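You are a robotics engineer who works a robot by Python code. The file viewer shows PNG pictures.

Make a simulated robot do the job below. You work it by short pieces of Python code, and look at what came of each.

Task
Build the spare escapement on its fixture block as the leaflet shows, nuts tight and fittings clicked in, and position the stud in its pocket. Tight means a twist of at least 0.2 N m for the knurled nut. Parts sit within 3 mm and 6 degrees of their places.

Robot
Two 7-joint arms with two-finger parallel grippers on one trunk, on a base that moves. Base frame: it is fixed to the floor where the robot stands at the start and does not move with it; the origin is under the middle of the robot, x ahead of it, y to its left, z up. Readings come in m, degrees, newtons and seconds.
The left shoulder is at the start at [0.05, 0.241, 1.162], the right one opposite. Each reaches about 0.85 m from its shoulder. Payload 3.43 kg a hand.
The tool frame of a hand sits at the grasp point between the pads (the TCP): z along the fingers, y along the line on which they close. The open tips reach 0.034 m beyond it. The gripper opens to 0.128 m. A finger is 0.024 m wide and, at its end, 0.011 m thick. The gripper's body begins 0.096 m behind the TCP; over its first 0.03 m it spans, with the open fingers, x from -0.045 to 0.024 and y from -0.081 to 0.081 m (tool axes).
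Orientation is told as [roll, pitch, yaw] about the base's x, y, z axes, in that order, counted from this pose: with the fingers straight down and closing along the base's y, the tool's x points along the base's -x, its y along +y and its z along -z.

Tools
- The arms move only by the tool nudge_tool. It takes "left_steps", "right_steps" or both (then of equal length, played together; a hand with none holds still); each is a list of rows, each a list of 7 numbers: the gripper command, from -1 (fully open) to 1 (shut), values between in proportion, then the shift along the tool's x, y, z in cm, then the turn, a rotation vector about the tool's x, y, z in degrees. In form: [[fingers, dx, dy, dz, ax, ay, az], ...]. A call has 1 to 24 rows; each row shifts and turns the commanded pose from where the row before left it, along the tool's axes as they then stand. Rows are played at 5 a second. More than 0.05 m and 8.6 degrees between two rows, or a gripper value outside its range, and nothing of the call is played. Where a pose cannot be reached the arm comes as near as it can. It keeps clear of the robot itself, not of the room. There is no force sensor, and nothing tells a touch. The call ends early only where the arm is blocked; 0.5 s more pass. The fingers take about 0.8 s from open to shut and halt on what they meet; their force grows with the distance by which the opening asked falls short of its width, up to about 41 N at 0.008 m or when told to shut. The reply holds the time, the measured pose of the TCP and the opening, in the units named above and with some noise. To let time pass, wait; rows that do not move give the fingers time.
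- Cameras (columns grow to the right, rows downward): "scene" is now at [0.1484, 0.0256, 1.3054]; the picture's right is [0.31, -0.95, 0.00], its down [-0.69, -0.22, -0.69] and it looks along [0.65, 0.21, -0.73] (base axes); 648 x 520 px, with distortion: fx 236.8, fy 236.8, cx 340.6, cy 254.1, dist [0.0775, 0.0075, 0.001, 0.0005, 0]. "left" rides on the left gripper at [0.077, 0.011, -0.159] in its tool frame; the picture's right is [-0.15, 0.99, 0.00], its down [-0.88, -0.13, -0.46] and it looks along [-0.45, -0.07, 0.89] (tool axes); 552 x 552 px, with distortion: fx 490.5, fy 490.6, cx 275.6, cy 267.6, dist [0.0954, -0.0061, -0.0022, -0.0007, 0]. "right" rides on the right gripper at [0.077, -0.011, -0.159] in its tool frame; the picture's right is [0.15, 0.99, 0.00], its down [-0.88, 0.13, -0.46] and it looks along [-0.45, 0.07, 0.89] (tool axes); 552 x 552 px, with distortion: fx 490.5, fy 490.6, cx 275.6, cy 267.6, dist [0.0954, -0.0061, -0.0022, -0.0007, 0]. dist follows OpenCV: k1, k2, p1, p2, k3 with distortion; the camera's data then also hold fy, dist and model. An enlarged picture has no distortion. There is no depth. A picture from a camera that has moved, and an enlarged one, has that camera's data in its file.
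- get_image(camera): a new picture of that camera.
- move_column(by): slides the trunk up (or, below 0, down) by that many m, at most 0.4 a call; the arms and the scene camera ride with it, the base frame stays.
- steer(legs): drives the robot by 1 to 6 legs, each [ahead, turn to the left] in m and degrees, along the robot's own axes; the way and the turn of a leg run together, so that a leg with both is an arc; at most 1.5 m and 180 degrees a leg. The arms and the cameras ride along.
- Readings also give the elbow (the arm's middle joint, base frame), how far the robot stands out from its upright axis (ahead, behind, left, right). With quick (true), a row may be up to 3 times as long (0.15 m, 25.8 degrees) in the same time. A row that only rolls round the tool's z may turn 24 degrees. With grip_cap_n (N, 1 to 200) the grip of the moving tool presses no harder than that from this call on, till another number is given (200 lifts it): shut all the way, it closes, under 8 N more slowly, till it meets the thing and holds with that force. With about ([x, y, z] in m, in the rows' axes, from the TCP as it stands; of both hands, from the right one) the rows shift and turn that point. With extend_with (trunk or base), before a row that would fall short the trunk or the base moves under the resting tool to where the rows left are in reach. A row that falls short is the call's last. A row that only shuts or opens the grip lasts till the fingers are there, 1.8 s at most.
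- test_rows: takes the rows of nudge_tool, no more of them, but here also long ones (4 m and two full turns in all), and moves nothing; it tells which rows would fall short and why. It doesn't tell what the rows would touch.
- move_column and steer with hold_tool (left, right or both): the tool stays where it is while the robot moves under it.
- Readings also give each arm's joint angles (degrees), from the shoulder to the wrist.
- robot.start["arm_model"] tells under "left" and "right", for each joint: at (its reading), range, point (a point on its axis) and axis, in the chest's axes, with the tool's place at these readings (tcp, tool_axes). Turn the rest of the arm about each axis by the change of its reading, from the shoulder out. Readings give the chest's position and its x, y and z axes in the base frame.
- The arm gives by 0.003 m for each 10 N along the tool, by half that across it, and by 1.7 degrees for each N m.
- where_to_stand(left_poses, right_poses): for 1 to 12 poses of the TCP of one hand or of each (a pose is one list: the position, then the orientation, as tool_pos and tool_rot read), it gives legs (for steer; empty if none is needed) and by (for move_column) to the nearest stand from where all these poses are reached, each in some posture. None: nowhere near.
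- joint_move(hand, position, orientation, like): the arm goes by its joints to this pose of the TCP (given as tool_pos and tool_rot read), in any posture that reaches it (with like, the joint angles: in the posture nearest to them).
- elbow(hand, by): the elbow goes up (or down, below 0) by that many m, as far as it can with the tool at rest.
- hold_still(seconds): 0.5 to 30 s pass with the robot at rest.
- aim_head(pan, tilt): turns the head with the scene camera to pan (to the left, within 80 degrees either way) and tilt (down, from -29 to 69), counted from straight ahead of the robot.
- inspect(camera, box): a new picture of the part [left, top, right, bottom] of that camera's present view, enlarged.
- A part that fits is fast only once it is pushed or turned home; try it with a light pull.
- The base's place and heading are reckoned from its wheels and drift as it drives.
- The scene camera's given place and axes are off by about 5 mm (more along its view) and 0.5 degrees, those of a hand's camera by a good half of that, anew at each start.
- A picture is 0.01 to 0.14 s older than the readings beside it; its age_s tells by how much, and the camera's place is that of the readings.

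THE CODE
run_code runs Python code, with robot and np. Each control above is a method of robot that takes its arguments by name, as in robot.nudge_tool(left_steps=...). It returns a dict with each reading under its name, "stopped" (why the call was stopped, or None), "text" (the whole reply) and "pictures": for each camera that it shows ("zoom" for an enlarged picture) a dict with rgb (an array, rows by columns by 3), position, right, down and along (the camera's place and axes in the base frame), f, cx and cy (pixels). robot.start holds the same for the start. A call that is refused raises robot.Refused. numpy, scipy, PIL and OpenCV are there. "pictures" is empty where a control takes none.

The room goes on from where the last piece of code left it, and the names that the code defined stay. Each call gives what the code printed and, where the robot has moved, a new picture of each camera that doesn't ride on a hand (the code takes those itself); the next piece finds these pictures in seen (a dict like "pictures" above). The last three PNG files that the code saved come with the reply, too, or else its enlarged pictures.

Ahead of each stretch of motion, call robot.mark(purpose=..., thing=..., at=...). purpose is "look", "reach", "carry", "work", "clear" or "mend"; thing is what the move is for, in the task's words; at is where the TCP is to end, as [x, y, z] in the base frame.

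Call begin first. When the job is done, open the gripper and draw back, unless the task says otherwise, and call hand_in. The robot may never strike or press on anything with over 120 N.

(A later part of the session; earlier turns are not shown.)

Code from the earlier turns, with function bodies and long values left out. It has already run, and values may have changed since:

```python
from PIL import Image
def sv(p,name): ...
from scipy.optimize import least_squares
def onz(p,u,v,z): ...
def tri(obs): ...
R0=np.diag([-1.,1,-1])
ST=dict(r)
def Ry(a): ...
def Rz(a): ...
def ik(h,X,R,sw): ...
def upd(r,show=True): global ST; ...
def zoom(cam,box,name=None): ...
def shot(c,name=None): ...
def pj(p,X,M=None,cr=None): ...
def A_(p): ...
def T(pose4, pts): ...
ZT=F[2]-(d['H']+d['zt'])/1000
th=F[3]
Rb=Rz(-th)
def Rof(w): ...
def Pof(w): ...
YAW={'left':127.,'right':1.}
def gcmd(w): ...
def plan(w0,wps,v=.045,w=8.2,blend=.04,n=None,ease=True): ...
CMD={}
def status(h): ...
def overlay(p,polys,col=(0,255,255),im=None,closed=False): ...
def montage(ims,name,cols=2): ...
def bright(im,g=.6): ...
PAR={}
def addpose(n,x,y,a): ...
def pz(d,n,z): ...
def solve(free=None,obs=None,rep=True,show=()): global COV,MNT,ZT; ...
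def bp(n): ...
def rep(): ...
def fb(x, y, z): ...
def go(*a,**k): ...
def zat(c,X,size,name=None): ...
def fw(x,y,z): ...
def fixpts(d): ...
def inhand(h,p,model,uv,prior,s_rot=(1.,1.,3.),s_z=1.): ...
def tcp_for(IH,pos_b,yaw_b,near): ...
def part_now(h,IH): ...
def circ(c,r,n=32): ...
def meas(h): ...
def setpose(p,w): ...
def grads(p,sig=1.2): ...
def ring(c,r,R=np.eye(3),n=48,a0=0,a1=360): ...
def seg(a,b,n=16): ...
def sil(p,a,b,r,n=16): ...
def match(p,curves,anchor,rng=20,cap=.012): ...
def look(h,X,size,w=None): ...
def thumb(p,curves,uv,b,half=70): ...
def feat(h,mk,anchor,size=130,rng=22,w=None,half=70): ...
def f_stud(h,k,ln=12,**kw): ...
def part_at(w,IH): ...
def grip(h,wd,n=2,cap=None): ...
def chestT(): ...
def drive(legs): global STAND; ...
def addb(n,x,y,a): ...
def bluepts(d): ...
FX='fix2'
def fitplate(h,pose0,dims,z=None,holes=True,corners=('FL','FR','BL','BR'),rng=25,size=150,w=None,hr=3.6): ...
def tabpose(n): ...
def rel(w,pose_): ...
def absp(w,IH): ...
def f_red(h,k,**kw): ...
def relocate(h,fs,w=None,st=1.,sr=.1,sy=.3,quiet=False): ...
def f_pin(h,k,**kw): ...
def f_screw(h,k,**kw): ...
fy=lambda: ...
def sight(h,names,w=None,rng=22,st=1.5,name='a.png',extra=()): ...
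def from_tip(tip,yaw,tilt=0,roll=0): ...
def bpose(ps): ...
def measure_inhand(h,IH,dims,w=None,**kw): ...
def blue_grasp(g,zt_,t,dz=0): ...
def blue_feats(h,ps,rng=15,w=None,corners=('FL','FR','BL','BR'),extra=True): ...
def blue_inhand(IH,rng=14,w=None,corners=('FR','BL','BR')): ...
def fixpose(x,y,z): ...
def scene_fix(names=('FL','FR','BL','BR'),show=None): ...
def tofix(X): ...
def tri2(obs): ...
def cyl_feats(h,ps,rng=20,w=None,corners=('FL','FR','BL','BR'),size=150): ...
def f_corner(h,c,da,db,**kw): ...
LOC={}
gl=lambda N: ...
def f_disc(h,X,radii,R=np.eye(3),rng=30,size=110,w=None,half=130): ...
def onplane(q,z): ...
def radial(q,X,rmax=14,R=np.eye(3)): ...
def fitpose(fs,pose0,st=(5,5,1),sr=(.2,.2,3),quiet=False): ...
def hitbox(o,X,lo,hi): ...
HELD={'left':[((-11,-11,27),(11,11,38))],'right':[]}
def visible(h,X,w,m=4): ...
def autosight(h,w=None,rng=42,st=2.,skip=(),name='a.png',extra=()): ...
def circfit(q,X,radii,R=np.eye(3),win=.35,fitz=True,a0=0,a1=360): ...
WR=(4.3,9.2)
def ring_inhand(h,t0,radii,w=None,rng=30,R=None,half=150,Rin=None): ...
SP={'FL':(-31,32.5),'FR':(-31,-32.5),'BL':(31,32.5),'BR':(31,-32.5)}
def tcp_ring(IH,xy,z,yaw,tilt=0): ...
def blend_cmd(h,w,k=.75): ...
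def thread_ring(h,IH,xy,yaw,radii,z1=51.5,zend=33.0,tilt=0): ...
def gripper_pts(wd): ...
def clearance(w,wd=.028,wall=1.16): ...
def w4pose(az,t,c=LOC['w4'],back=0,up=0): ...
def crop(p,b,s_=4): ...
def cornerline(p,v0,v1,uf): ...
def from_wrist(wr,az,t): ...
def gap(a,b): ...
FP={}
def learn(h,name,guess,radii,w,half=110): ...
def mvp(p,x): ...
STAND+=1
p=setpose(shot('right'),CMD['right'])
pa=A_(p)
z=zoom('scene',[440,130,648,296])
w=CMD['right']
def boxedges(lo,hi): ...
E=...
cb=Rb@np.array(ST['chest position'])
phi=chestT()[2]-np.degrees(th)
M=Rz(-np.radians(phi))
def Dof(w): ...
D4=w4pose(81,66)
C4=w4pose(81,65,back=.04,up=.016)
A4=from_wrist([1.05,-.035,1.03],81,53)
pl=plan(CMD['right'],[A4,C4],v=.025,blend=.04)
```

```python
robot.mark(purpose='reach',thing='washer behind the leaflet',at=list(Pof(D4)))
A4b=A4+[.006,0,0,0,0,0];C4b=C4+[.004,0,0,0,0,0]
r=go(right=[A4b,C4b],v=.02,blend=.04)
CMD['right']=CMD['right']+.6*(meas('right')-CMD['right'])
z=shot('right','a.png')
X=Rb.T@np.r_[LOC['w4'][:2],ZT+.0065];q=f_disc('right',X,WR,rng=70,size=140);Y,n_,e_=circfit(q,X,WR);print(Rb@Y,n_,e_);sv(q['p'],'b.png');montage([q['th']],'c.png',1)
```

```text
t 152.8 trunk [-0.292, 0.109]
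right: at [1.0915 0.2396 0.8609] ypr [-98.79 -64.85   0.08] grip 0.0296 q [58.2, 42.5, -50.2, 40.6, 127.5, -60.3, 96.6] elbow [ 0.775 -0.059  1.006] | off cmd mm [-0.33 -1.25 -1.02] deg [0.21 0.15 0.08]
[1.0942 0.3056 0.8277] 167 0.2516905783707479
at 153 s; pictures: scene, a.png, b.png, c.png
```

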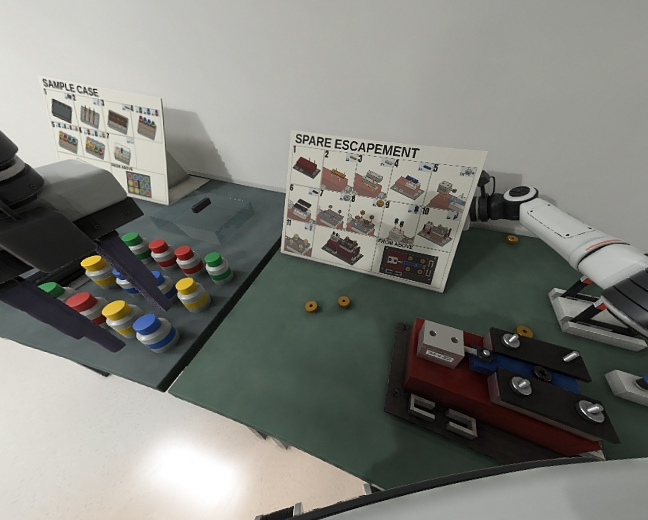

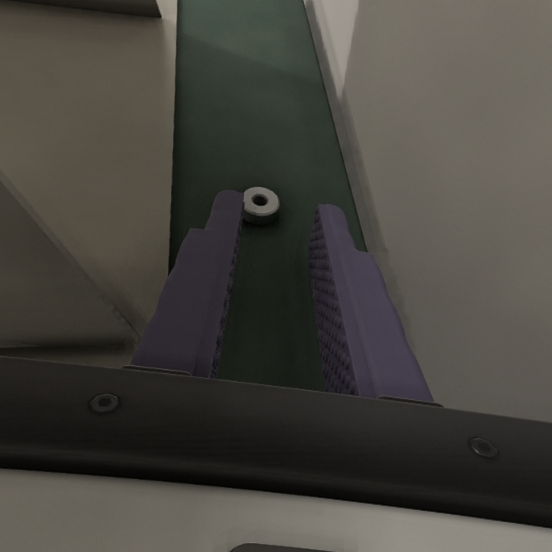

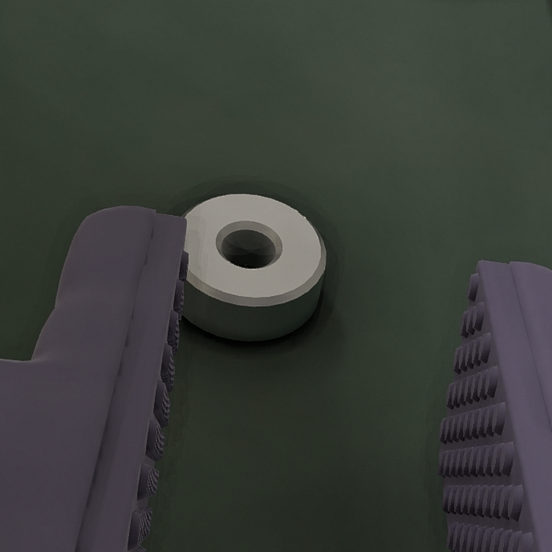

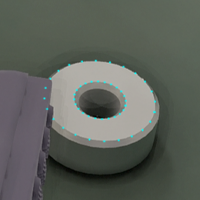

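```python
pa=A_(setpose(z,CMD['right']));print('gusset foot',Rb@onz(pa,153,351,ZT+.003),'foot edge',Rb@onz(pa,172,200,ZT+.002))
c=onplane(q,.827);print(c)
def w4pose2(az,t,c,zt_,back=0,up=0):
    u=np.array([np.cos(np.radians(az)),np.sin(np.radians(az)),0]);tt=np.radians(t)
    corner=np.r_[c[:2],zt_+.0005]+u*.003
    return from_tip(corner+u*(.012*np.cos(tt)-back)+[0,0,.012*np.sin(tt)+up],az-180,-t)
for az in (81,82,83): w=w4pose2(az,66,c,.820);print(az,clearance(w,.0296,1.176),Dof(w))
D4=w4pose2(82.5,66,c,.820)
r=go(right=[w4pose2(82.5,66,c,.820,back=.014,up=.008),D4],v=.009,blend=.006)
X=Rb.T@c;q=f_disc('right',X,WR,rng=40,size=140);Y,n_,e_=circfit(q,X,WR);print(Rb@Y,n_,e_,1000*Rof(CMD['right']).T@(Y-Pof(CMD['right'])));sv(q['p'],'b.png');z=shot('right','a.png')
```

```text
gusset foot [1.047  0.2248 0.8227] foot edge [1.0509 0.3093 0.8217]
[1.0943 0.3063 0.827 ]
81 [0.024 0.001 0.044 0.005] 0.5913036113524148
82 [0.022 0.001 0.046 0.007] 0.5951476007936096
83 [0.021 0.001 0.048 0.008] 0.5990124199991409
t 154.5 trunk [-0.292, 0.109]
right: at [1.0912 0.2834 0.8447] ypr [-97.99 -66.09  -0.37] grip 0.0296 q [60.1, 34.5, -49.5, 31.9, 126.7, -60.8, 92.5] elbow [ 0.779 -0.015  1.002] | off cmd mm [-0.08  0.05 -0.56] deg [-0.49 -0.09 -0.37]
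[1.0945 0.305  0.8272] 179 0.2925443325968489 [-7.6092  0.3948 27.3999]
at 155 s; pictures: scene, b.png, a.png
```

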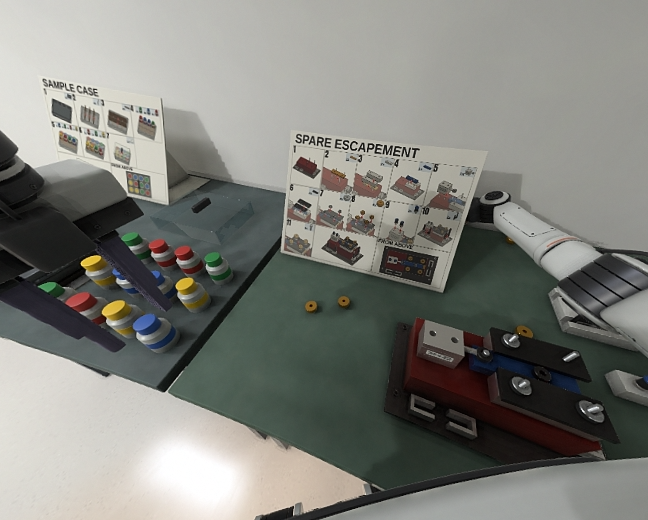

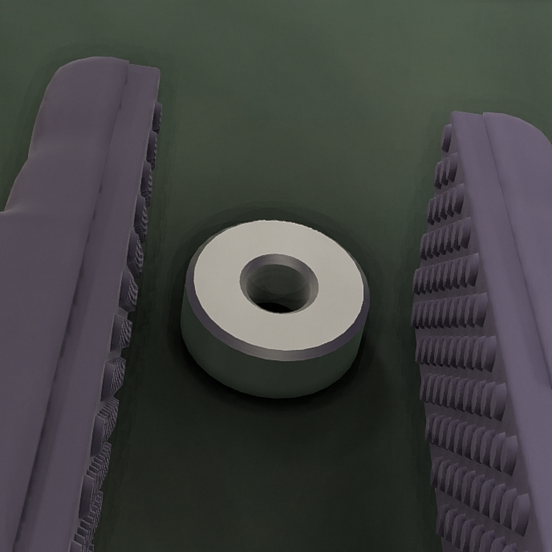

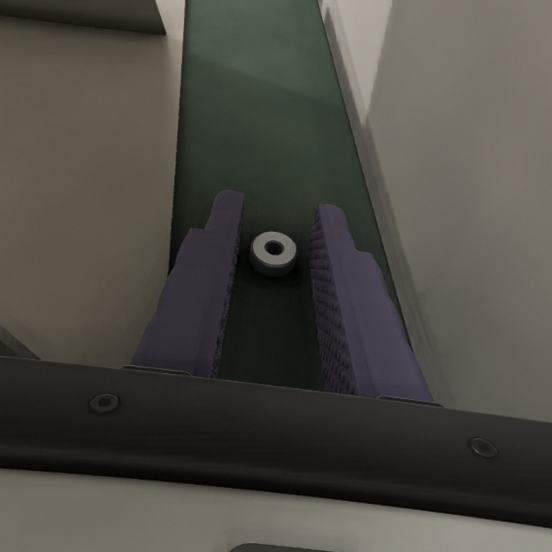

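```python
t0=1000*Rof(CMD['right']).T@(Y-Pof(CMD['right']));Rin=Rof(CMD['right']).T@Rz(th)
grip('right',None,2)
TR,q=ring_inhand('right',t0,WR,Rin=Rin);sv(q['p'],'a.png')
```

```text
right opening 0.0178 t 155.5
right ring top in hand [-7.57  0.47 27.57] 175 0.26
at 156 s; pictures: scene, a.png
```

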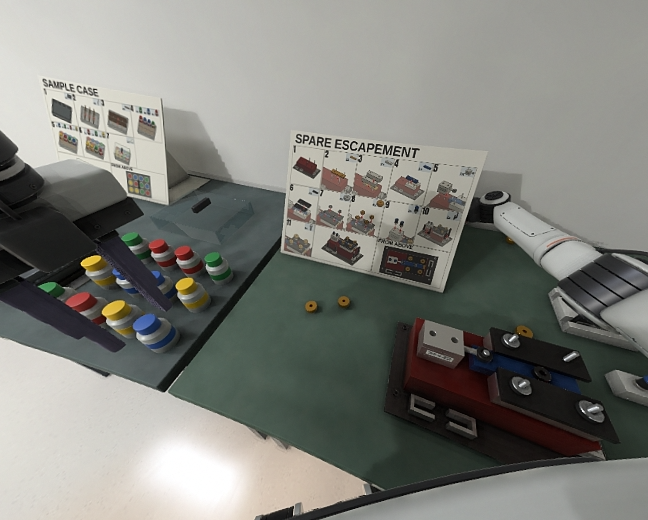

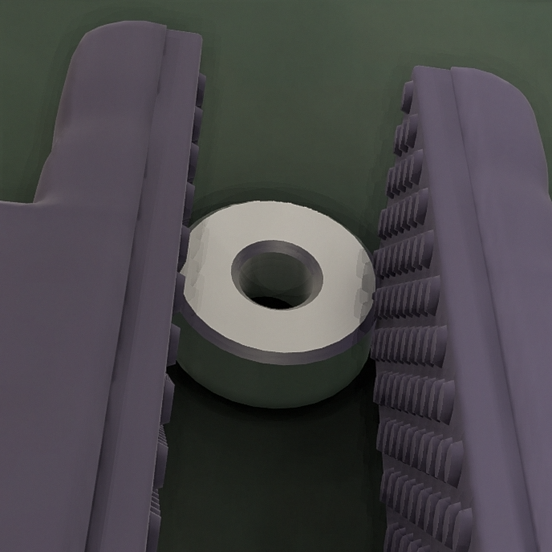

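```python
w0=CMD['right'].copy()
E4=from_tip([1.0,.06,.93],-95,-62)
wp=[w4pose2(82.5,66,c,.820,back=.012,up=.014)+[.002,0,0,0,0,0],w4pose2(83,64,c,.820,back=.06,up=.03)+[.005,0,0,0,0,0],from_tip([1.072,.16,.885],-97,-60),E4]
pl=plan(w0,wp,v=.022,blend=.03);print([(clearance(w,.018,1.176).tolist(),round(float(Dof(w)),3)) for w in pl])
go(right=wp,dry=True,v=.022,blend=.03)
for w in pl[-4:]:
    print([(sw,np.round(q).astype(int).tolist(),np.round(M.T@E+cb,2).tolist()) for sw in (-20,0) for q,E in ik('right',M@(w[:3]-cb),M@Rb@Rof(w),sw) if q[5]<0])
```

```text
[([0.021, 0.01, 0.043, 0.015], 0.594), ([0.022, 0.02, 0.037, 0.017], 0.589), ([0.022, 0.027, 0.037, 0.018], 0.585), ([0.025, 0.033, 0.037, 0.018], 0.581), ([0.029, 0.038, 0.037, 0.023], 0.575), ([0.033, 0.044, 0.042, 0.024], 0.57), ([0.038, 0.049, 0.051, 0.038], 0.566), ([0.044, 0.055, 0.063, 0.055], 0.561), ([0.053, 0.062, 0.077, 0.073], 0.554), ([0.065, 0.069, 0.077, 0.09], 0.547), ([0.076, 0.077, 0.071, 0.107], 0.539), ([0.087, 0.084, 0.07, 0.123], 0.533), ([0.099, 0.091, 0.067, 0.14], 0.527), ([0.107, 0.097, 0.07, 0.153], 0.524), ([0.111, 0.1, 0.072, 0.159], 0.522)]
15 rows every row is in reach
[(-20, [33, 69, -23, 66, 127, -74, 103], [0.71, -0.2, 1.03]), (0, [58, 77, -63, 66, 147, -67, 95], [0.71, -0.21, 1.08])]
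[(-20, [26, 70, -15, 68, 128, -76, 103], [0.7, -0.21, 1.03]), (0, [51, 80, -56, 68, 147, -68, 95], [0.7, -0.22, 1.09])]
[(-20, [21, 71, -9, 70, 129, -77, 103], [0.69, -0.22, 1.03]), (0, [44, 82, -48, 70, 148, -69, 94], [0.69, -0.23, 1.09])]
[(-20, [18, 72, -6, 70, 129, -78, 103], [0.68, -0.22, 1.03]), (0, [39, 82, -44, 70, 148, -70, 94], [0.69, -0.23, 1.09])]
at 156 s; pictures: scene
```

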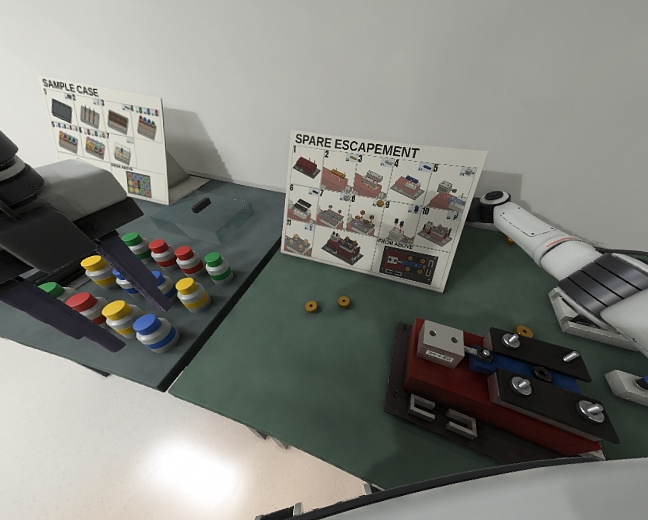

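```python
wp[-1]=E4=from_tip([.98,.065,.935],-95,-62)
robot.mark(purpose='carry',thing='washer from behind the leaflet',at=list(fw(31,-32.5,45)))
r=go(right=wp,v=.025,blend=.03)
TR,q=ring_inhand('right',TR,WR,Rin=Rin);sv(q['p'],'a.png')
assert ST['right_grip_width']>.016
r=upd(robot.steer(legs=[[.018,-29]],hold_tool='right'));STAND+=1
cb=Rb@np.array(ST['chest position']);print('chest',cb,chestT()[2]-np.degrees(th))
for h in ('left','right'): status(h)
```

```text
t 158.7 trunk [-0.292, 0.109]
right: at [0.9758 0.0352 0.9506] ypr [-95.29 -61.83  -0.33] grip 0.0178 q [37.8, 87.5, -46.5, 77.3, 153.1, -65.5, 93.0] elbow [ 0.671 -0.246  1.108] | off cmd mm [-1.63  0.08 -0.34] deg [-0.29  0.17 -0.33]
right ring top in hand [-7.61  0.46 27.7 ] 175 0.23
time_s: 163.7
left_tool_pos: [0.5739, 0.57, 1.0299]
left_tool_rot: [0.2, 0.3, -111.9]
left_grip_width: 0.0444
left_joint angles: [133.8, 50.5, -110.8, 121.8, -60.2, 88.5, 119.4]
left_elbow: [0.3755, 0.7913, 1.2606]
right_tool_pos: [0.9357, 0.2809, 0.9525]
right_tool_rot: [-0.3, 62.1, -81.0]
right_grip_width: 0.0178
right_joint angles: [70.3, 33.1, -54.3, 47.3, 121.9, -81.7, 101.3]
right_elbow: [0.6815, -0.0216, 1.0434]
trunk travel left (down, up): [-0.293, 0.108]
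robot x, y, heading: [0.2884, 0.2888, 14.8]
stands out: [0.683, 0.28, 0.535, 0.467]
chest position: [0.2892, 0.2868, 1.1211]
chest axes: [[0.9682, 0.2501, 0.0], [-0.2501, 0.9682, -0.0001], [0.0, 0.0001, 1.0]]
head pan, tilt: [-9.9, 44.9]
chest [0.3536 0.2022 1.1211] -0.5130911933026265
left: at [0.7031 0.4028 1.0316] ypr [233.06  -0.18   0.24] grip 0.0444 q [133.8, 50.5, -110.8, 121.8, -60.2, 88.5, 119.4] elbow [0.567 0.667 1.261] | off cmd mm [ 161.73 -139.92    1.91] deg [-29.85  -0.04  -0.12]
right: at [0.9761 0.0298 0.9516] ypr [-96.14 -62.04  -0.39] grip 0.0178 q [70.3, 33.1, -54.3, 47.3, 121.9, -81.7, 101.3] elbow [ 0.653 -0.197  1.043] | off cmd mm [-1.3  -5.27  0.64] deg [-1.14 -0.04 -0.39]
at 164 s; pictures: scene, a.png
```

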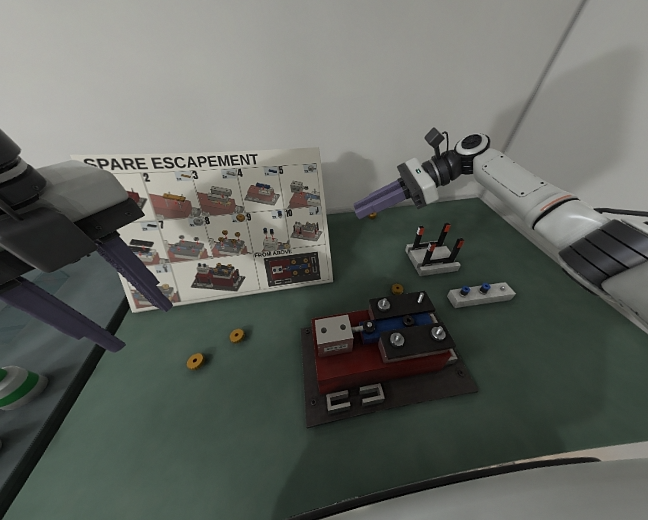

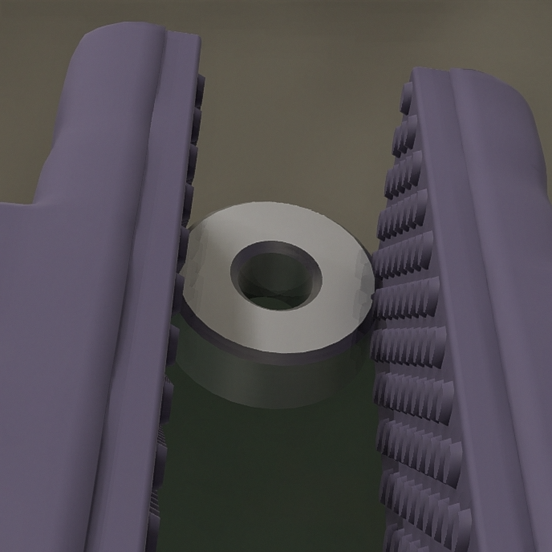

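```python
r=upd(robot.move_column(by=.04),False)
for h in ('left','right'): CMD[h]=meas(h);YAW[h]=CMD[h][3]
def refix(name,rng=30):
    global FX
    old=FX;addpose(name,PAR[old+'x'],PAR[old+'y'],PAR[old+'a']);FX=name
    for rg in (rng,6):
        fs=[f_screw('scene',k,size=130,rng=rg,half=40) for k in ('FL','FR','BL')]+[f_red('scene',k,size=130,rng=rg,half=40) for k in ('FL','BL')]+[f_disc('scene',fw(*FP[k]),r_,rng=rg,size=130,half=40) for k,r_ in (('port1',(4.8,)),('port2',(4.8,)),('boss',(4,8.5)))]
        loc=[tofix(q['X']) for q in fs];F0=pz(PAR,FX,PAR['fz'])
        def f(x): return np.concatenate([pj(q['p'],T(F0+[x[0]/1000,x[1]/1000,0,np.radians(x[2])],[m])[0])[0]-q['uv'] for q,m in zip(fs,loc)])
        r_=least_squares(f,np.zeros(3),loss='soft_l1');r_=least_squares(f,r_.x,loss='cauchy')
        PAR[FX+'x']+=r_.x[0]/1000;PAR[FX+'y']+=r_.x[1]/1000;PAR[FX+'a']+=np.radians(r_.x[2]);print(np.round(r_.x,2),np.round(r_.fun,1))
    montage([q['th'] for q in fs],'a.png',8);print(bp(old),'->',bp(FX))
refix('fix3')
def tcp_ring2(t,Rin,xy,z,yaw):
    """t: ring top centre in tool, Rin: ring axes in tool; keeps the ring level"""
    n=Rin[:,2];tilt=np.degrees(np.arctan2(-n[0],-n[2]));w=np.r_[0,0,0,yaw,tilt,0.];w[:3]=fb(*xy,z)-Rb@Rof(w)@(t-7*n)/1000;return w
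tg=tcp_ring2(TR,Rin,SP['BR'],65,-75);print(tg);w0=CMD['right'].copy()
wp=[np.r_[tg[0]+.03,tg[1],1.005,tg[3:]],tg]
go(right=wp+[tcp_ring2(TR,Rin,SP['BR'],34,-75)],dry=True,v=.03)
```

```text
[-0.54 -1.57 -0.21] [ -0.4  -0.5  -2.4  -0.    0.1   1.2   1.8  -0.3 -16.1 -12.1   0.8   0.4   0.1  -0.   -0.5   1.8]
[ 0.04  0.05 -0.01] [-0.7 -0.5 -2.4 -0.1 -0.1  1.3  1.6 -0.5  0.2  0.3  0.6  0.1  0.1  0.1 -0.4  1.9]
[0.681  0.0427 0.1699] -> [ 0.6802  0.0414 -0.055 ]
[  0.7164  -0.0127   0.9783 -75.     -66.       0.    ]
12 rows every row is in reach
at 165 s; pictures: scene, a.png
```

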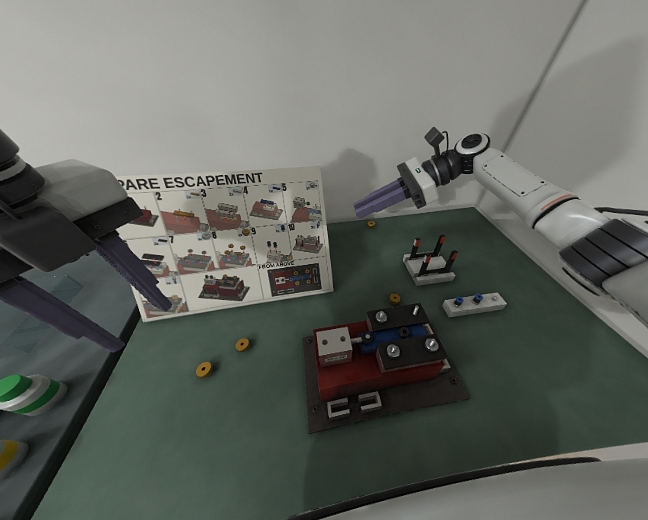

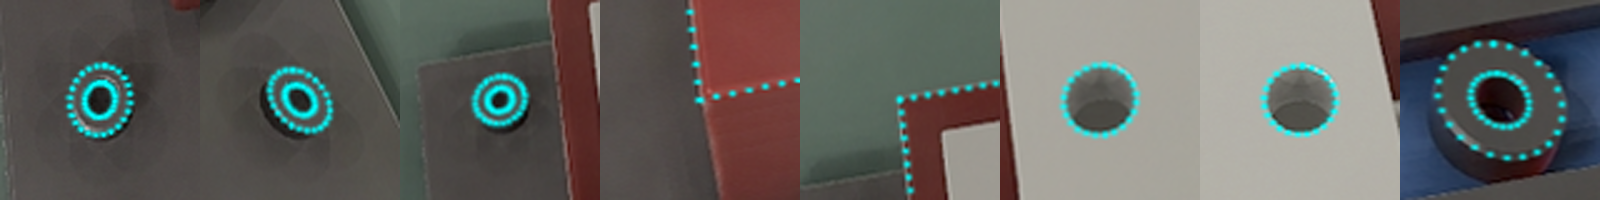

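```python
HELD['right']=[((-22,-11,17),(0,11,40))]
robot.mark(purpose='carry',thing='washer',at=list(Pof(tg)))
r=go(right=wp,v=.035)
TR,q=ring_inhand('right',TR,WR,Rin=Rin,rng=15)
def ring_at(w,t,Rin,hh=7): return tofix(Pof(w)+Rof(w)@(t-hh*Rin[:,2])/1000)
w=autosight('right',extra=[q],st=3);print(ring_at(w,TR,Rin));z=shot('right','b.png')
```

```text
t 167.3 trunk [-0.333, 0.068]
right: at [ 0.7149 -0.0146  0.9783] ypr [-74.94 -66.03  -0.11] grip 0.0178 q [40.5, 69.2, -45.0, 99.9, 140.1, -82.4, 93.5] elbow [ 0.49  -0.323  1.08 ] | off cmd mm [-1.53 -1.95  0.08] deg [ 0.06 -0.03 -0.11]
right ring top in hand [-7.54  0.46 27.62] 176 0.36
['studFL', 'studFR', 'studBL', 'screwBL', 'port1', 'port2']
relocate [ 0.35 -2.68 -0.79  0.15 -0.02 -0.01] res px [ 0.2  0.8  0.2  0.6 -1.7 -0.7 -0.5  1.5  0.2 -0.6  0.7 -1.2]
[ 31.29 -35.23  64.31]
at 167 s; pictures: scene, a.png, b.png
```

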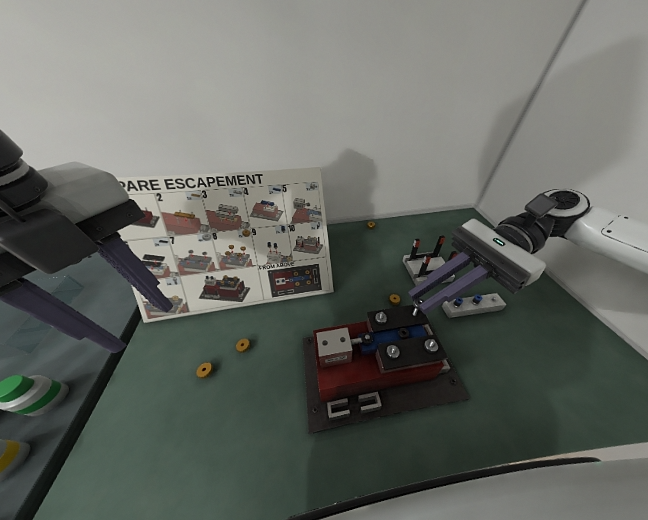

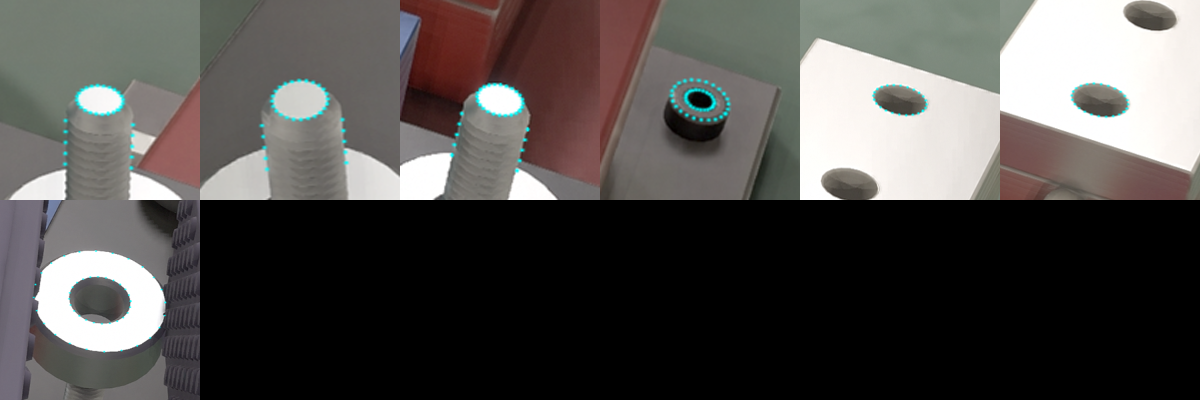

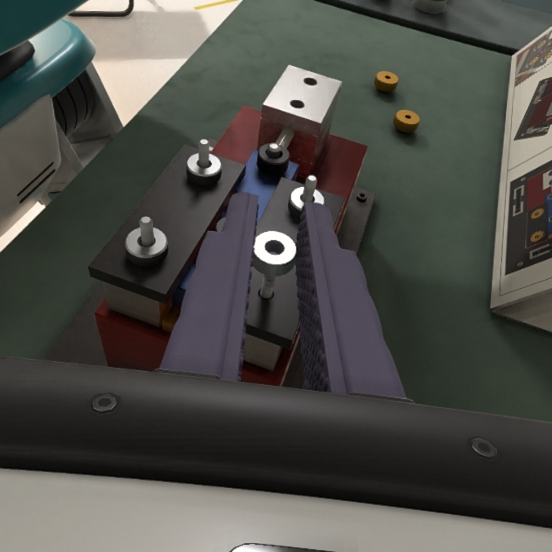

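```python
blend_cmd('right',w,.8)
r=go(right=[tcp_ring2(TR,Rin,SP['BR'],59.5,-75),tcp_ring2(TR,Rin,SP['BR'],53,-75)],v=.003,blend=.001)
T2,q=ring_inhand('right',TR,WR,Rin=Rin,rng=15)
w=autosight('right',extra=[q],rng=25);print(ring_at(w,T2,Rin));sv(q['p'],'b.png');z=zat('scene',fw(31,-32.5,55),45,'c.png')
```

```text
t 168.6 trunk [-0.333, 0.068]
right: at [ 0.7158 -0.0113  0.9664] ypr [-74.78 -66.07   0.08] grip 0.0178 q [39.5, 68.6, -45.5, 99.4, 139.3, -81.8, 92.4] elbow [ 0.491 -0.323  1.074] | off cmd mm [-0.66  1.38  0.25] deg [ 0.22 -0.07  0.08]
right ring top in hand [-7.52  0.46 27.59] 173 0.27
['studFL', 'studFR', 'studBL', 'screwBL', 'port1', 'port2']
relocate [ 0.57 -0.83 -0.18  0.11 -0.04 -0.02] res px [ 0.4  0.5  0.2  0.5 -1.4 -0.3 -1.   1.8  0.3 -0.9  0.8 -1.2]
[ 31.52 -33.35  52.86]
at 169 s; pictures: scene, a.png, b.png, c.png
```

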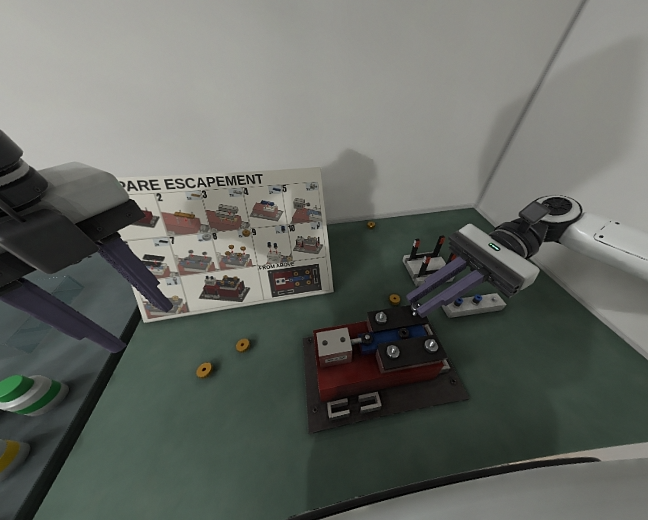

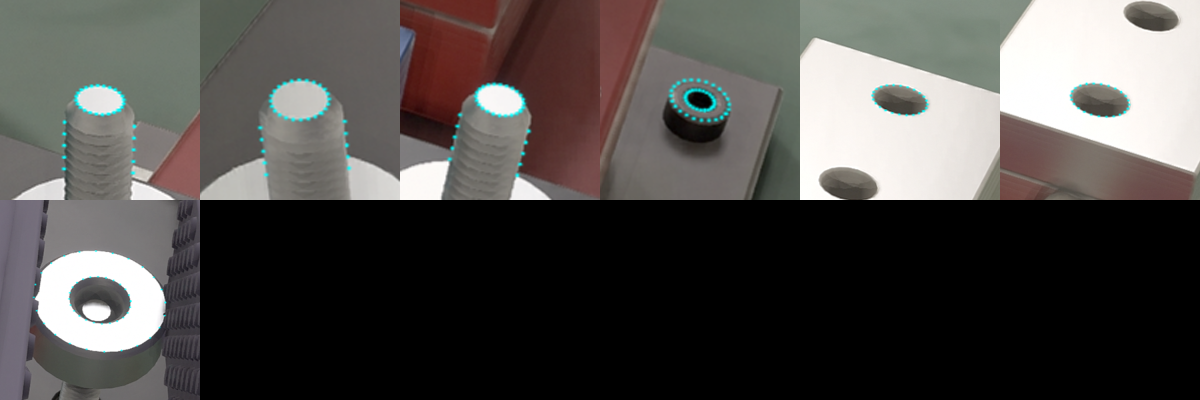

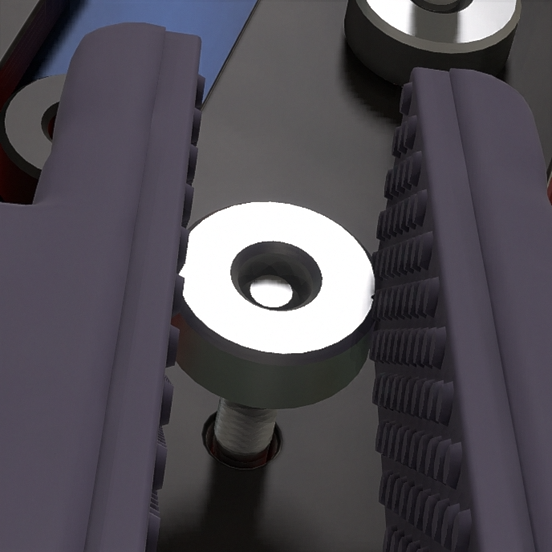

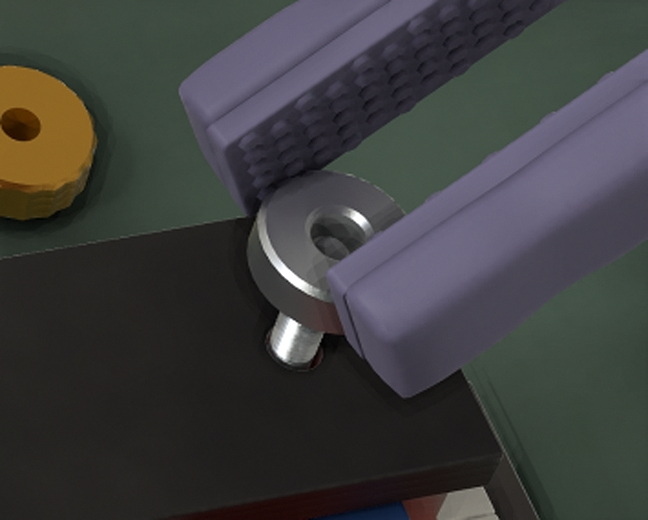

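```python
blend_cmd('right',w,.6)
r=go(right=[tcp_ring2(TR,Rin,SP['BR'],34.3,-75)],v=.006)
T2,q=ring_inhand('right',TR,WR,Rin=Rin,rng=15)
w=autosight('right',rng=25);print(ring_at(w,T2,Rin));sv(q['p'],'b.png')
```

```text
t 169.9 trunk [-0.333, 0.068]
right: at [ 0.7152 -0.0117  0.9496] ypr [-74.91 -66.13   0.03] grip 0.0178 q [38.0, 67.6, -46.2, 98.1, 138.3, -81.3, 90.2] elbow [ 0.491 -0.323  1.067] | off cmd mm [-1.26  1.    2.08] deg [ 0.09 -0.13  0.03]
right ring top in hand [-7.5   0.45 27.59] 153 0.29
['studFL', 'studFR', 'studBL', 'screwBL', 'studBR', 'port1', 'port2']
relocate [ 0.62 -0.44  0.89  0.08 -0.14  0.01] res px [ 0.1  0.8  0.4  1.5 -0.5 -0.5 -0.6  1.9 -0.4 -0.3  0.2 -1.6  1.  -1.8]
[ 31.58 -32.9   35.29]
at 170 s; pictures: scene, a.png, b.png
```

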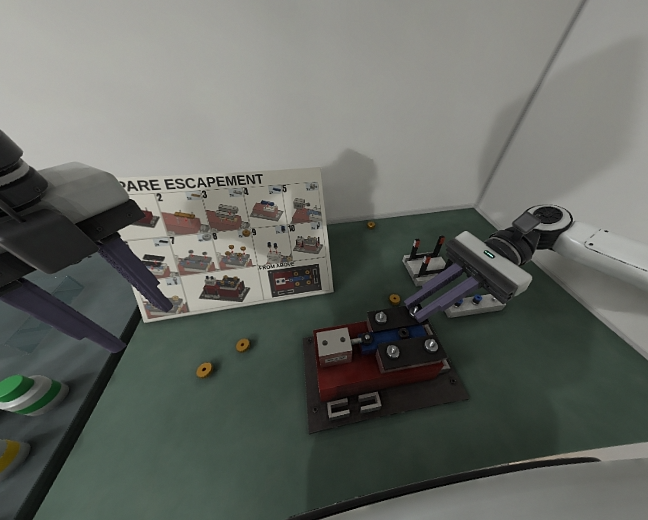

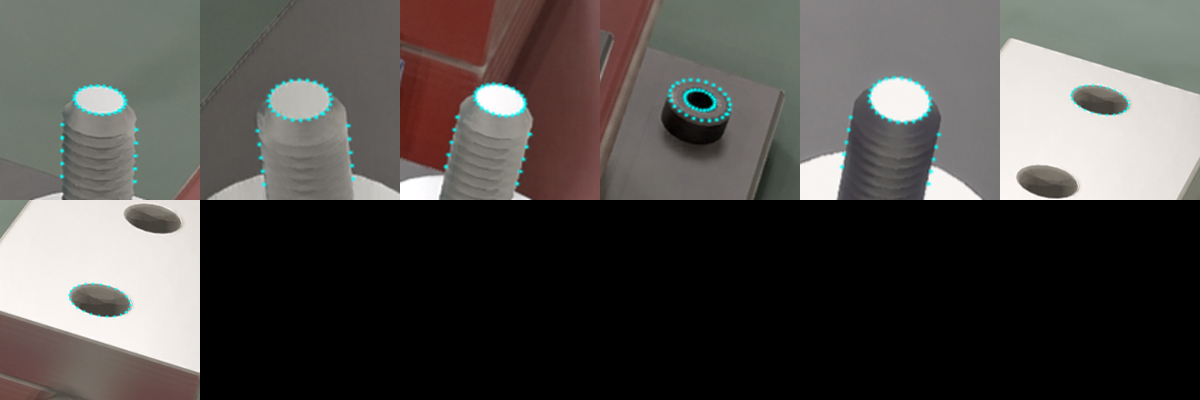

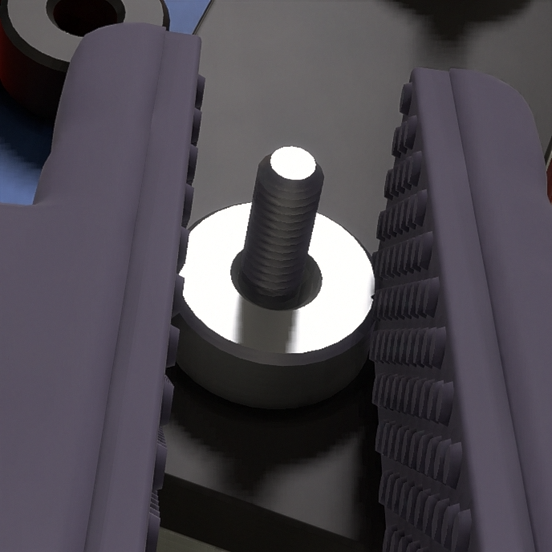

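```python
w0=CMD['right'].copy()
robot.mark(purpose='clear',thing='washer',at=list(Pof([w0[0],w0[1]-.02,1.0])))
grip('right',.034,1);HELD['right']=[]
LOC['nB']=np.array([1.1095,-.027,.8315])
hv=from_tip([LOC['nB'][0]-.006,LOC['nB'][1],ZT+.04],0,27)
Rr=[[w0[0]+.005,w0[1]-.015,1.01,-75,-60,0],[.95,-.02,1.0,-25,5,0],[hv[0]-.02,hv[1],.94,0,27,0],hv]
X=Rb.T@np.r_[LOC['n1'][:2],ZT+.0118];q=f_disc('left',X,(3.4,12.1),rng=45,half=150);LOC['n1']=onplane(q,X[2]);print(LOC['n1'],q['sc'])
hl=from_tip([*LOC['n1'][:2],ZT+.035],240)
go(left=[hl],right=Rr,dry=True,v=.04)
robot.mark(purpose='reach',thing='knurled nuts',at=list(Pof(hv)))
r=go(left=[hl],right=Rr,gr=lambda N:np.r_[[gcmd(.034)]*4,[gcmd(.044)]*(N-4)],v=.04)
for h in ('left','right'): CMD[h]=CMD[h]+.6*(meas(h)-CMD[h])
NR=(3.4,12.1)
X=Rb.T@np.r_[LOC['n1'][:2],ZT+.0118];ql=f_disc('left',X,NR,rng=45,half=170);print(onplane(ql,X[2]),radial(ql,X))
X2=Rb.T@LOC['nB'];qr=f_disc('right',X2,NR,rng=60,half=170);print(onplane(qr,X2[2]),radial(qr,X2))
montage([bright(ql['p']['rgb']),bright(qr['p']['rgb'])],'a.png')
```

```text
right opening 0.0339 t 170.7
[0.723  0.4095 0.8315] 2.1382876856575552
18 rows every row is in reach
t 175.0 trunk [-0.333, 0.068]
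left: at [0.723  0.4078 0.889 ] ypr [239.8    0.34  -0.02] grip 0.0444 q [113.9, 48.7, -125.5, 123.9, -85.8, 67.2, 129.8] elbow [0.611 0.666 1.238] | off cmd mm [ 0.03 -1.72  0.25] deg [-0.2   0.34 -0.02]
right: at [ 1.0888 -0.0256  0.8906] ypr [-0.13 27.21 -0.1 ] grip 0.0442 q [81.5, 19.0, -82.8, 42.7, 69.6, -62.4, 26.2] elbow [ 0.698 -0.125  1.119] | off cmd mm [0.7  1.4  0.58] deg [-0.13  0.21 -0.1 ]
[0.7226 0.409  0.8315] [(np.float64(3.4), 0.124), (np.float64(12.1), 0.032)]
[ 1.1054 -0.0288  0.8315] [(np.float64(3.5), 0.106), (np.float64(12.5), 0.047)]
at 175 s; pictures: scene, a.png
```

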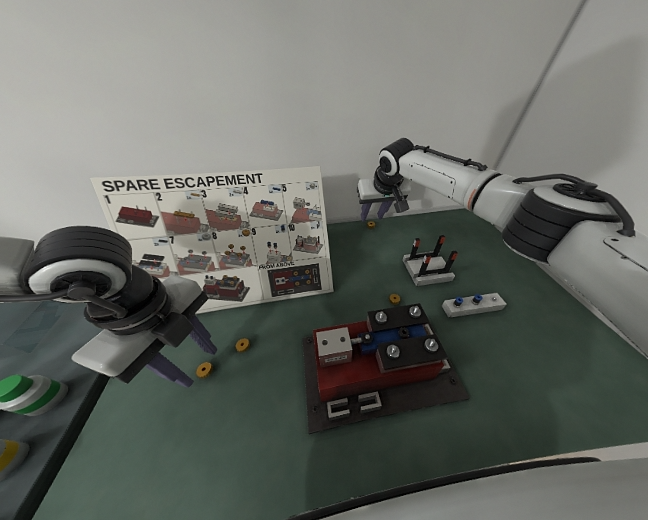

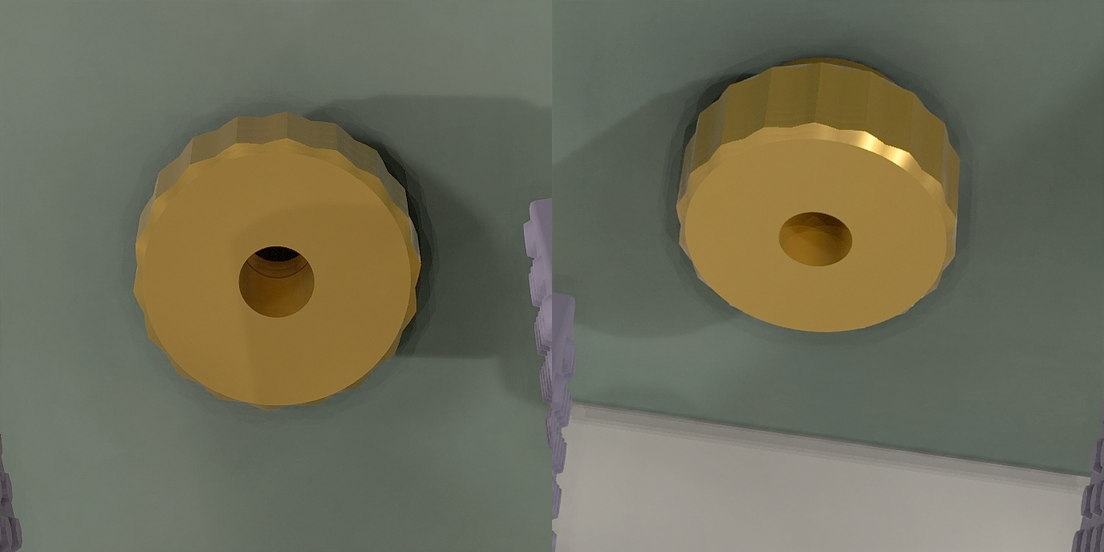

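```python
def freecirc(q,X,r0,R=np.eye(3)):
    best=[]
    for r_ in np.arange(r0-1,r0+1.01,.1):
        q2=dict(q);uv,sc,b=match(q['p'],[ring(X,r_/1000,R),ring(X,r_/1000*.283,R)],X,rng=6) if False else (None,None,None)
    return best
for nm,h,q,X_ in (('n1','left',ql,X),('nB','right',qr,X2)):
    Xn=Rb.T@onplane(q,X_[2]);qs=f_disc('scene',Xn,(3.4,12.1),rng=25,size=50,half=100)
    Y,e=tri([(A_(q['p']),*q['uv']),(A_(qs['p']),*qs['uv'])]);print(nm,Rb@Y,e)
    for r_ in (11.8,12.1,12.4): 
        Z,n_,e_=circfit(q,Y,(r_,),win=.6);print('  r',r_,Rb@Z,n_,round(e_,2))
    sv(qs['p'],'a.png' if nm=='n1' else 'b.png')
```

```text
n1 [0.7238 0.4092 0.8342] [np.float64(0.8), np.float64(0.8)]
  r 11.8 [0.7238 0.4104 0.8365] 64 0.06
  r 12.1 [0.7226 0.409  0.8315] 70 0.46
  r 12.4 [0.7237 0.4103 0.8346] 77 1.04
nB [ 1.1035 -0.0288  0.8337] [np.float64(0.1), np.float64(0.1)]
  r 11.8 [ 1.101  -0.029   0.8361] 77 0.25
  r 12.1 [ 1.1049 -0.0288  0.832 ] 78 0.29
  r 12.4 [ 1.1089 -0.0286  0.8278] 75 0.38
at 175 s; pictures: a.png, b.png
```

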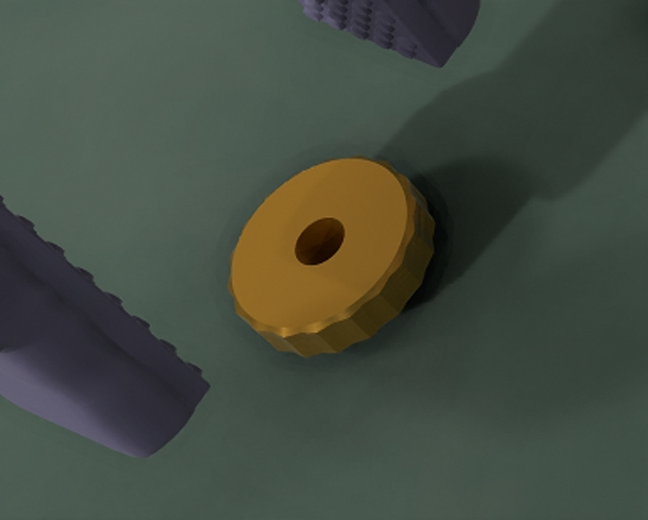

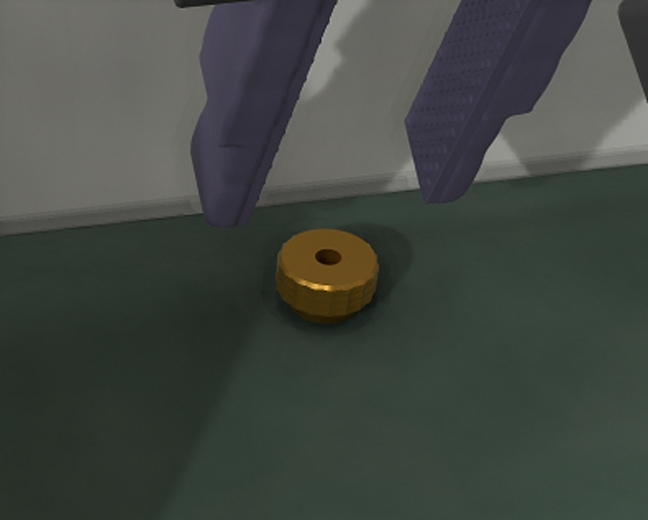

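```python
NR=(3.37,12.0);NH=14.
cl=Rb@circfit(ql,X+[0,0,.0017],NR)[0];cr=Rb@circfit(qr,X2+[0,0,.0017],NR)[0];print(cl,cr)
cl=onplane(ql,.8332);cr=onplane(qr,.8332)
tl=np.r_[cl[:2],cl[2]+.0235,240,0,0]
tt=np.radians(27);tr=from_tip(cr+[.004*np.cos(tt),0,-.0085+.004*np.sin(tt)],0,27)
r=go(left=[tl],right=[tr],v=.012)
RinR=Rof(CMD['right']).T@Rz(th)
a,qa=ring_inhand('left',[0,0,23.5],NR);b,qb=ring_inhand('right',1000*Rof(CMD['right']).T@(Rb.T@cr-Pof(CMD['right'])),NR,Rin=RinR)
r=go(left=[CMD['left']],right=[CMD['right']],gl=1,gr=1,tail=1)
TL,qa=ring_inhand('left',a,NR);TR,qb=ring_inhand('right',b,NR,Rin=RinR)
montage([bright(qa['p']['rgb']),bright(qb['p']['rgb'])],'a.png')
```

```text
[0.723  0.4094 0.833 ] [ 1.1036 -0.0289  0.8334]
t 176.1 trunk [-0.333, 0.068]
left: at [0.7236 0.4087 0.8555] ypr [239.86  -0.15   0.23] grip 0.0444 q [106.8, 48.6, -124.1, 123.0, -92.4, 66.3, 132.0] elbow [0.619 0.661 1.214] | off cmd mm [ 0.58 -0.68 -1.24] deg [-0.14 -0.15  0.23]
right: at [ 1.0911 -0.03    0.8569] ypr [-0.26 27.07  0.  ] grip 0.0442 q [78.5, 16.9, -82.5, 37.8, 69.2, -58.7, 23.8] elbow [ 0.697 -0.114  1.105] | off cmd mm [-0.82 -1.09  0.14] deg [-0.26  0.07  0.  ]
left ring top in hand [-0.81 -0.31 23.12] 163 0.19
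right ring top in hand [-0.4   0.67 26.11] 176 0.16
t 177.2 trunk [-0.333, 0.068]
left: at [0.7243 0.4086 0.8565] ypr [239.92  -0.15   0.28] grip 0.0244 q [106.9, 48.7, -124.1, 123.2, -92.6, 66.2, 132.1] elbow [0.618 0.667 1.212] | off cmd mm [ 1.28 -0.81 -0.16] deg [-0.08 -0.15  0.28]
right: at [ 1.0913 -0.031   0.8583] ypr [-0.19 27.16 -0.01] grip 0.0248 q [78.5, 17.1, -82.5, 38.0, 69.2, -58.7, 23.9] elbow [ 0.697 -0.112  1.103] | off cmd mm [-0.64 -2.1   1.48] deg [-0.19  0.16 -0.01]
left ring top in hand [-0.53 -0.71 23.  ] 159 0.19
right ring top in hand [-0.58  0.32 26.93] 175 0.36
at 177 s; pictures: scene, a.png
```

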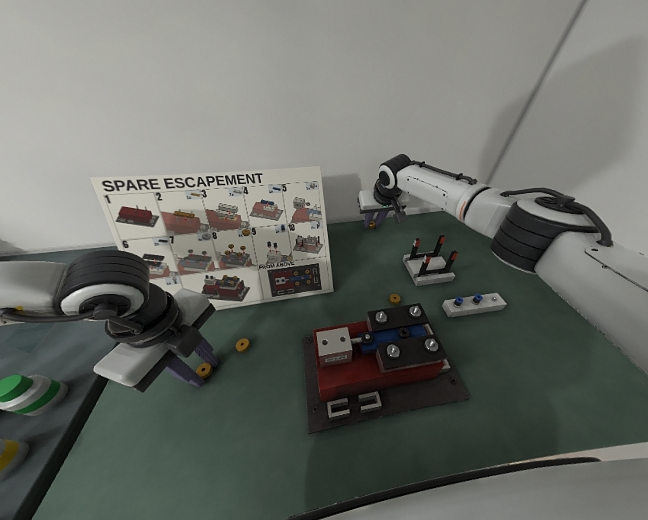

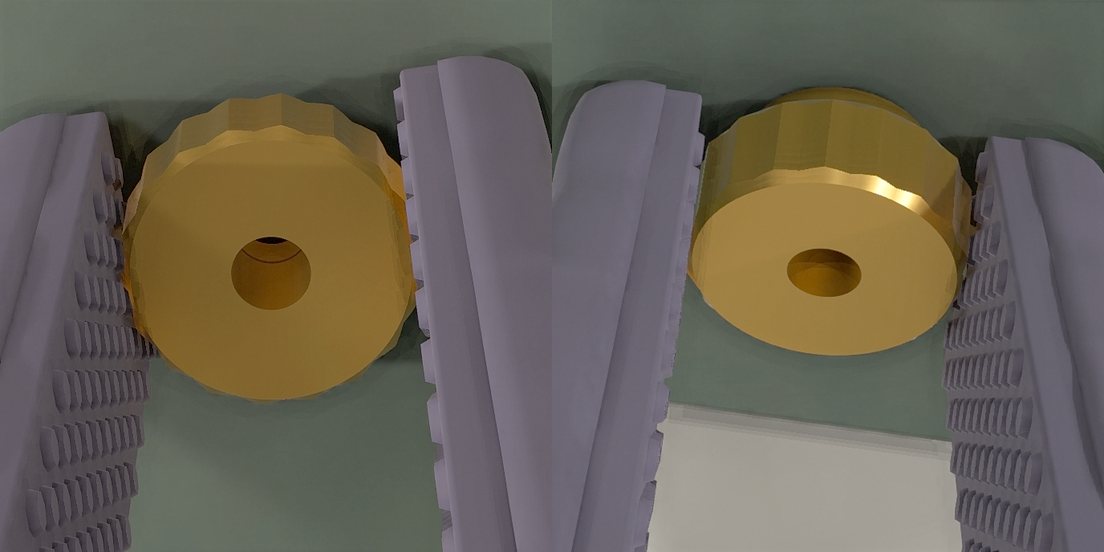

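```python
HELD['left']=[((-14,-13,22),(13,13,38))];HELD['right']=[((-14,-13,18),(16,13,42))]
IL=(TL+[0,0,NH],R0);wl0=CMD['left'].copy();w0=CMD['right'].copy()
tl=tcp_ring(IL,SP['FL'],62,243)
L=[[wl0[0],wl0[1],.97,240,0,0],[.68,.25,1.03,241,0,0],np.r_[tl[:2],1.02,tl[3:]],tl]
Rr=[[w0[0]-.03,w0[1],.95,5,27,0],[.90,-.08,1.02,110,27,0]]
go(left=L,right=Rr,dry=True,v=.04)
robot.mark(purpose='carry',thing='knurled nut',at=list(Pof(tl)))
r=go(left=L,right=Rr,v=.04)
TL,q=ring_inhand('left',TL,NR,rng=15);IL=(TL+[0,0,NH],R0)
w=autosight('left',extra=[q],st=2.5);print(part_at(w,IL));z=shot('left','b.png')
def tiltfit(h,t,Rin,radii):
    w=CMD[h];best=[]
    X=Pof(w)+Rof(w)@t/1000;q=f_disc(h,X,radii,Rof(w)@Rin,20,120,w,170)
    for a in np.arange(-8,8.1,1):
        R=Ry(np.radians(a))@Rin;Y,n_,e_=circfit(q,X,radii[1:],Rof(w)@R,win=.5);best.append((round(float(e_),2),float(a),n_))
    print(sorted(best)[:4]);return q
q=tiltfit('right',TR,RinR,NR);sv(q['p'],'c.png')
```

```text
17 rows every row is in reach
t 181.0 trunk [-0.333, 0.068]
left: at [0.6507 0.0732 0.9859] ypr [243.    -0.07   0.04] grip 0.0244 q [118.9, -11.4, -102.1, 93.2, -61.4, 72.4, 160.4] elbow [0.671 0.36  1.303] | off cmd mm [ 0.61 -0.93 -1.15] deg [ 0.   -0.07  0.04]
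right: at [ 0.8994 -0.0798  1.0221] ypr [110.04  27.25   0.1 ] grip 0.0248 q [88.6, 40.5, -71.2, 55.6, 106.9, -105.8, -89.6] elbow [ 0.646 -0.228  1.164] | off cmd mm [-0.64  0.23  2.12] deg [0.04 0.25 0.1 ]
left ring top in hand [-0.46 -0.7  22.86] 170 0.24
['studBL', 'studBR']
relocate [ 1.82 -1.63 -1.28  0.2  -0.   -0.  ] res px [-0.1  0.2  0.2 -0.3]
(array([-29.14,  30.93,  60.87]), array([-116.74,    0.  ,   -0.  ]))
[(0.7, 4.0, 42), (0.74, 5.0, 38), (0.75, 7.0, 32), (0.75, 8.0, 28)]
at 181 s; pictures: scene, a.png, b.png, c.png
```

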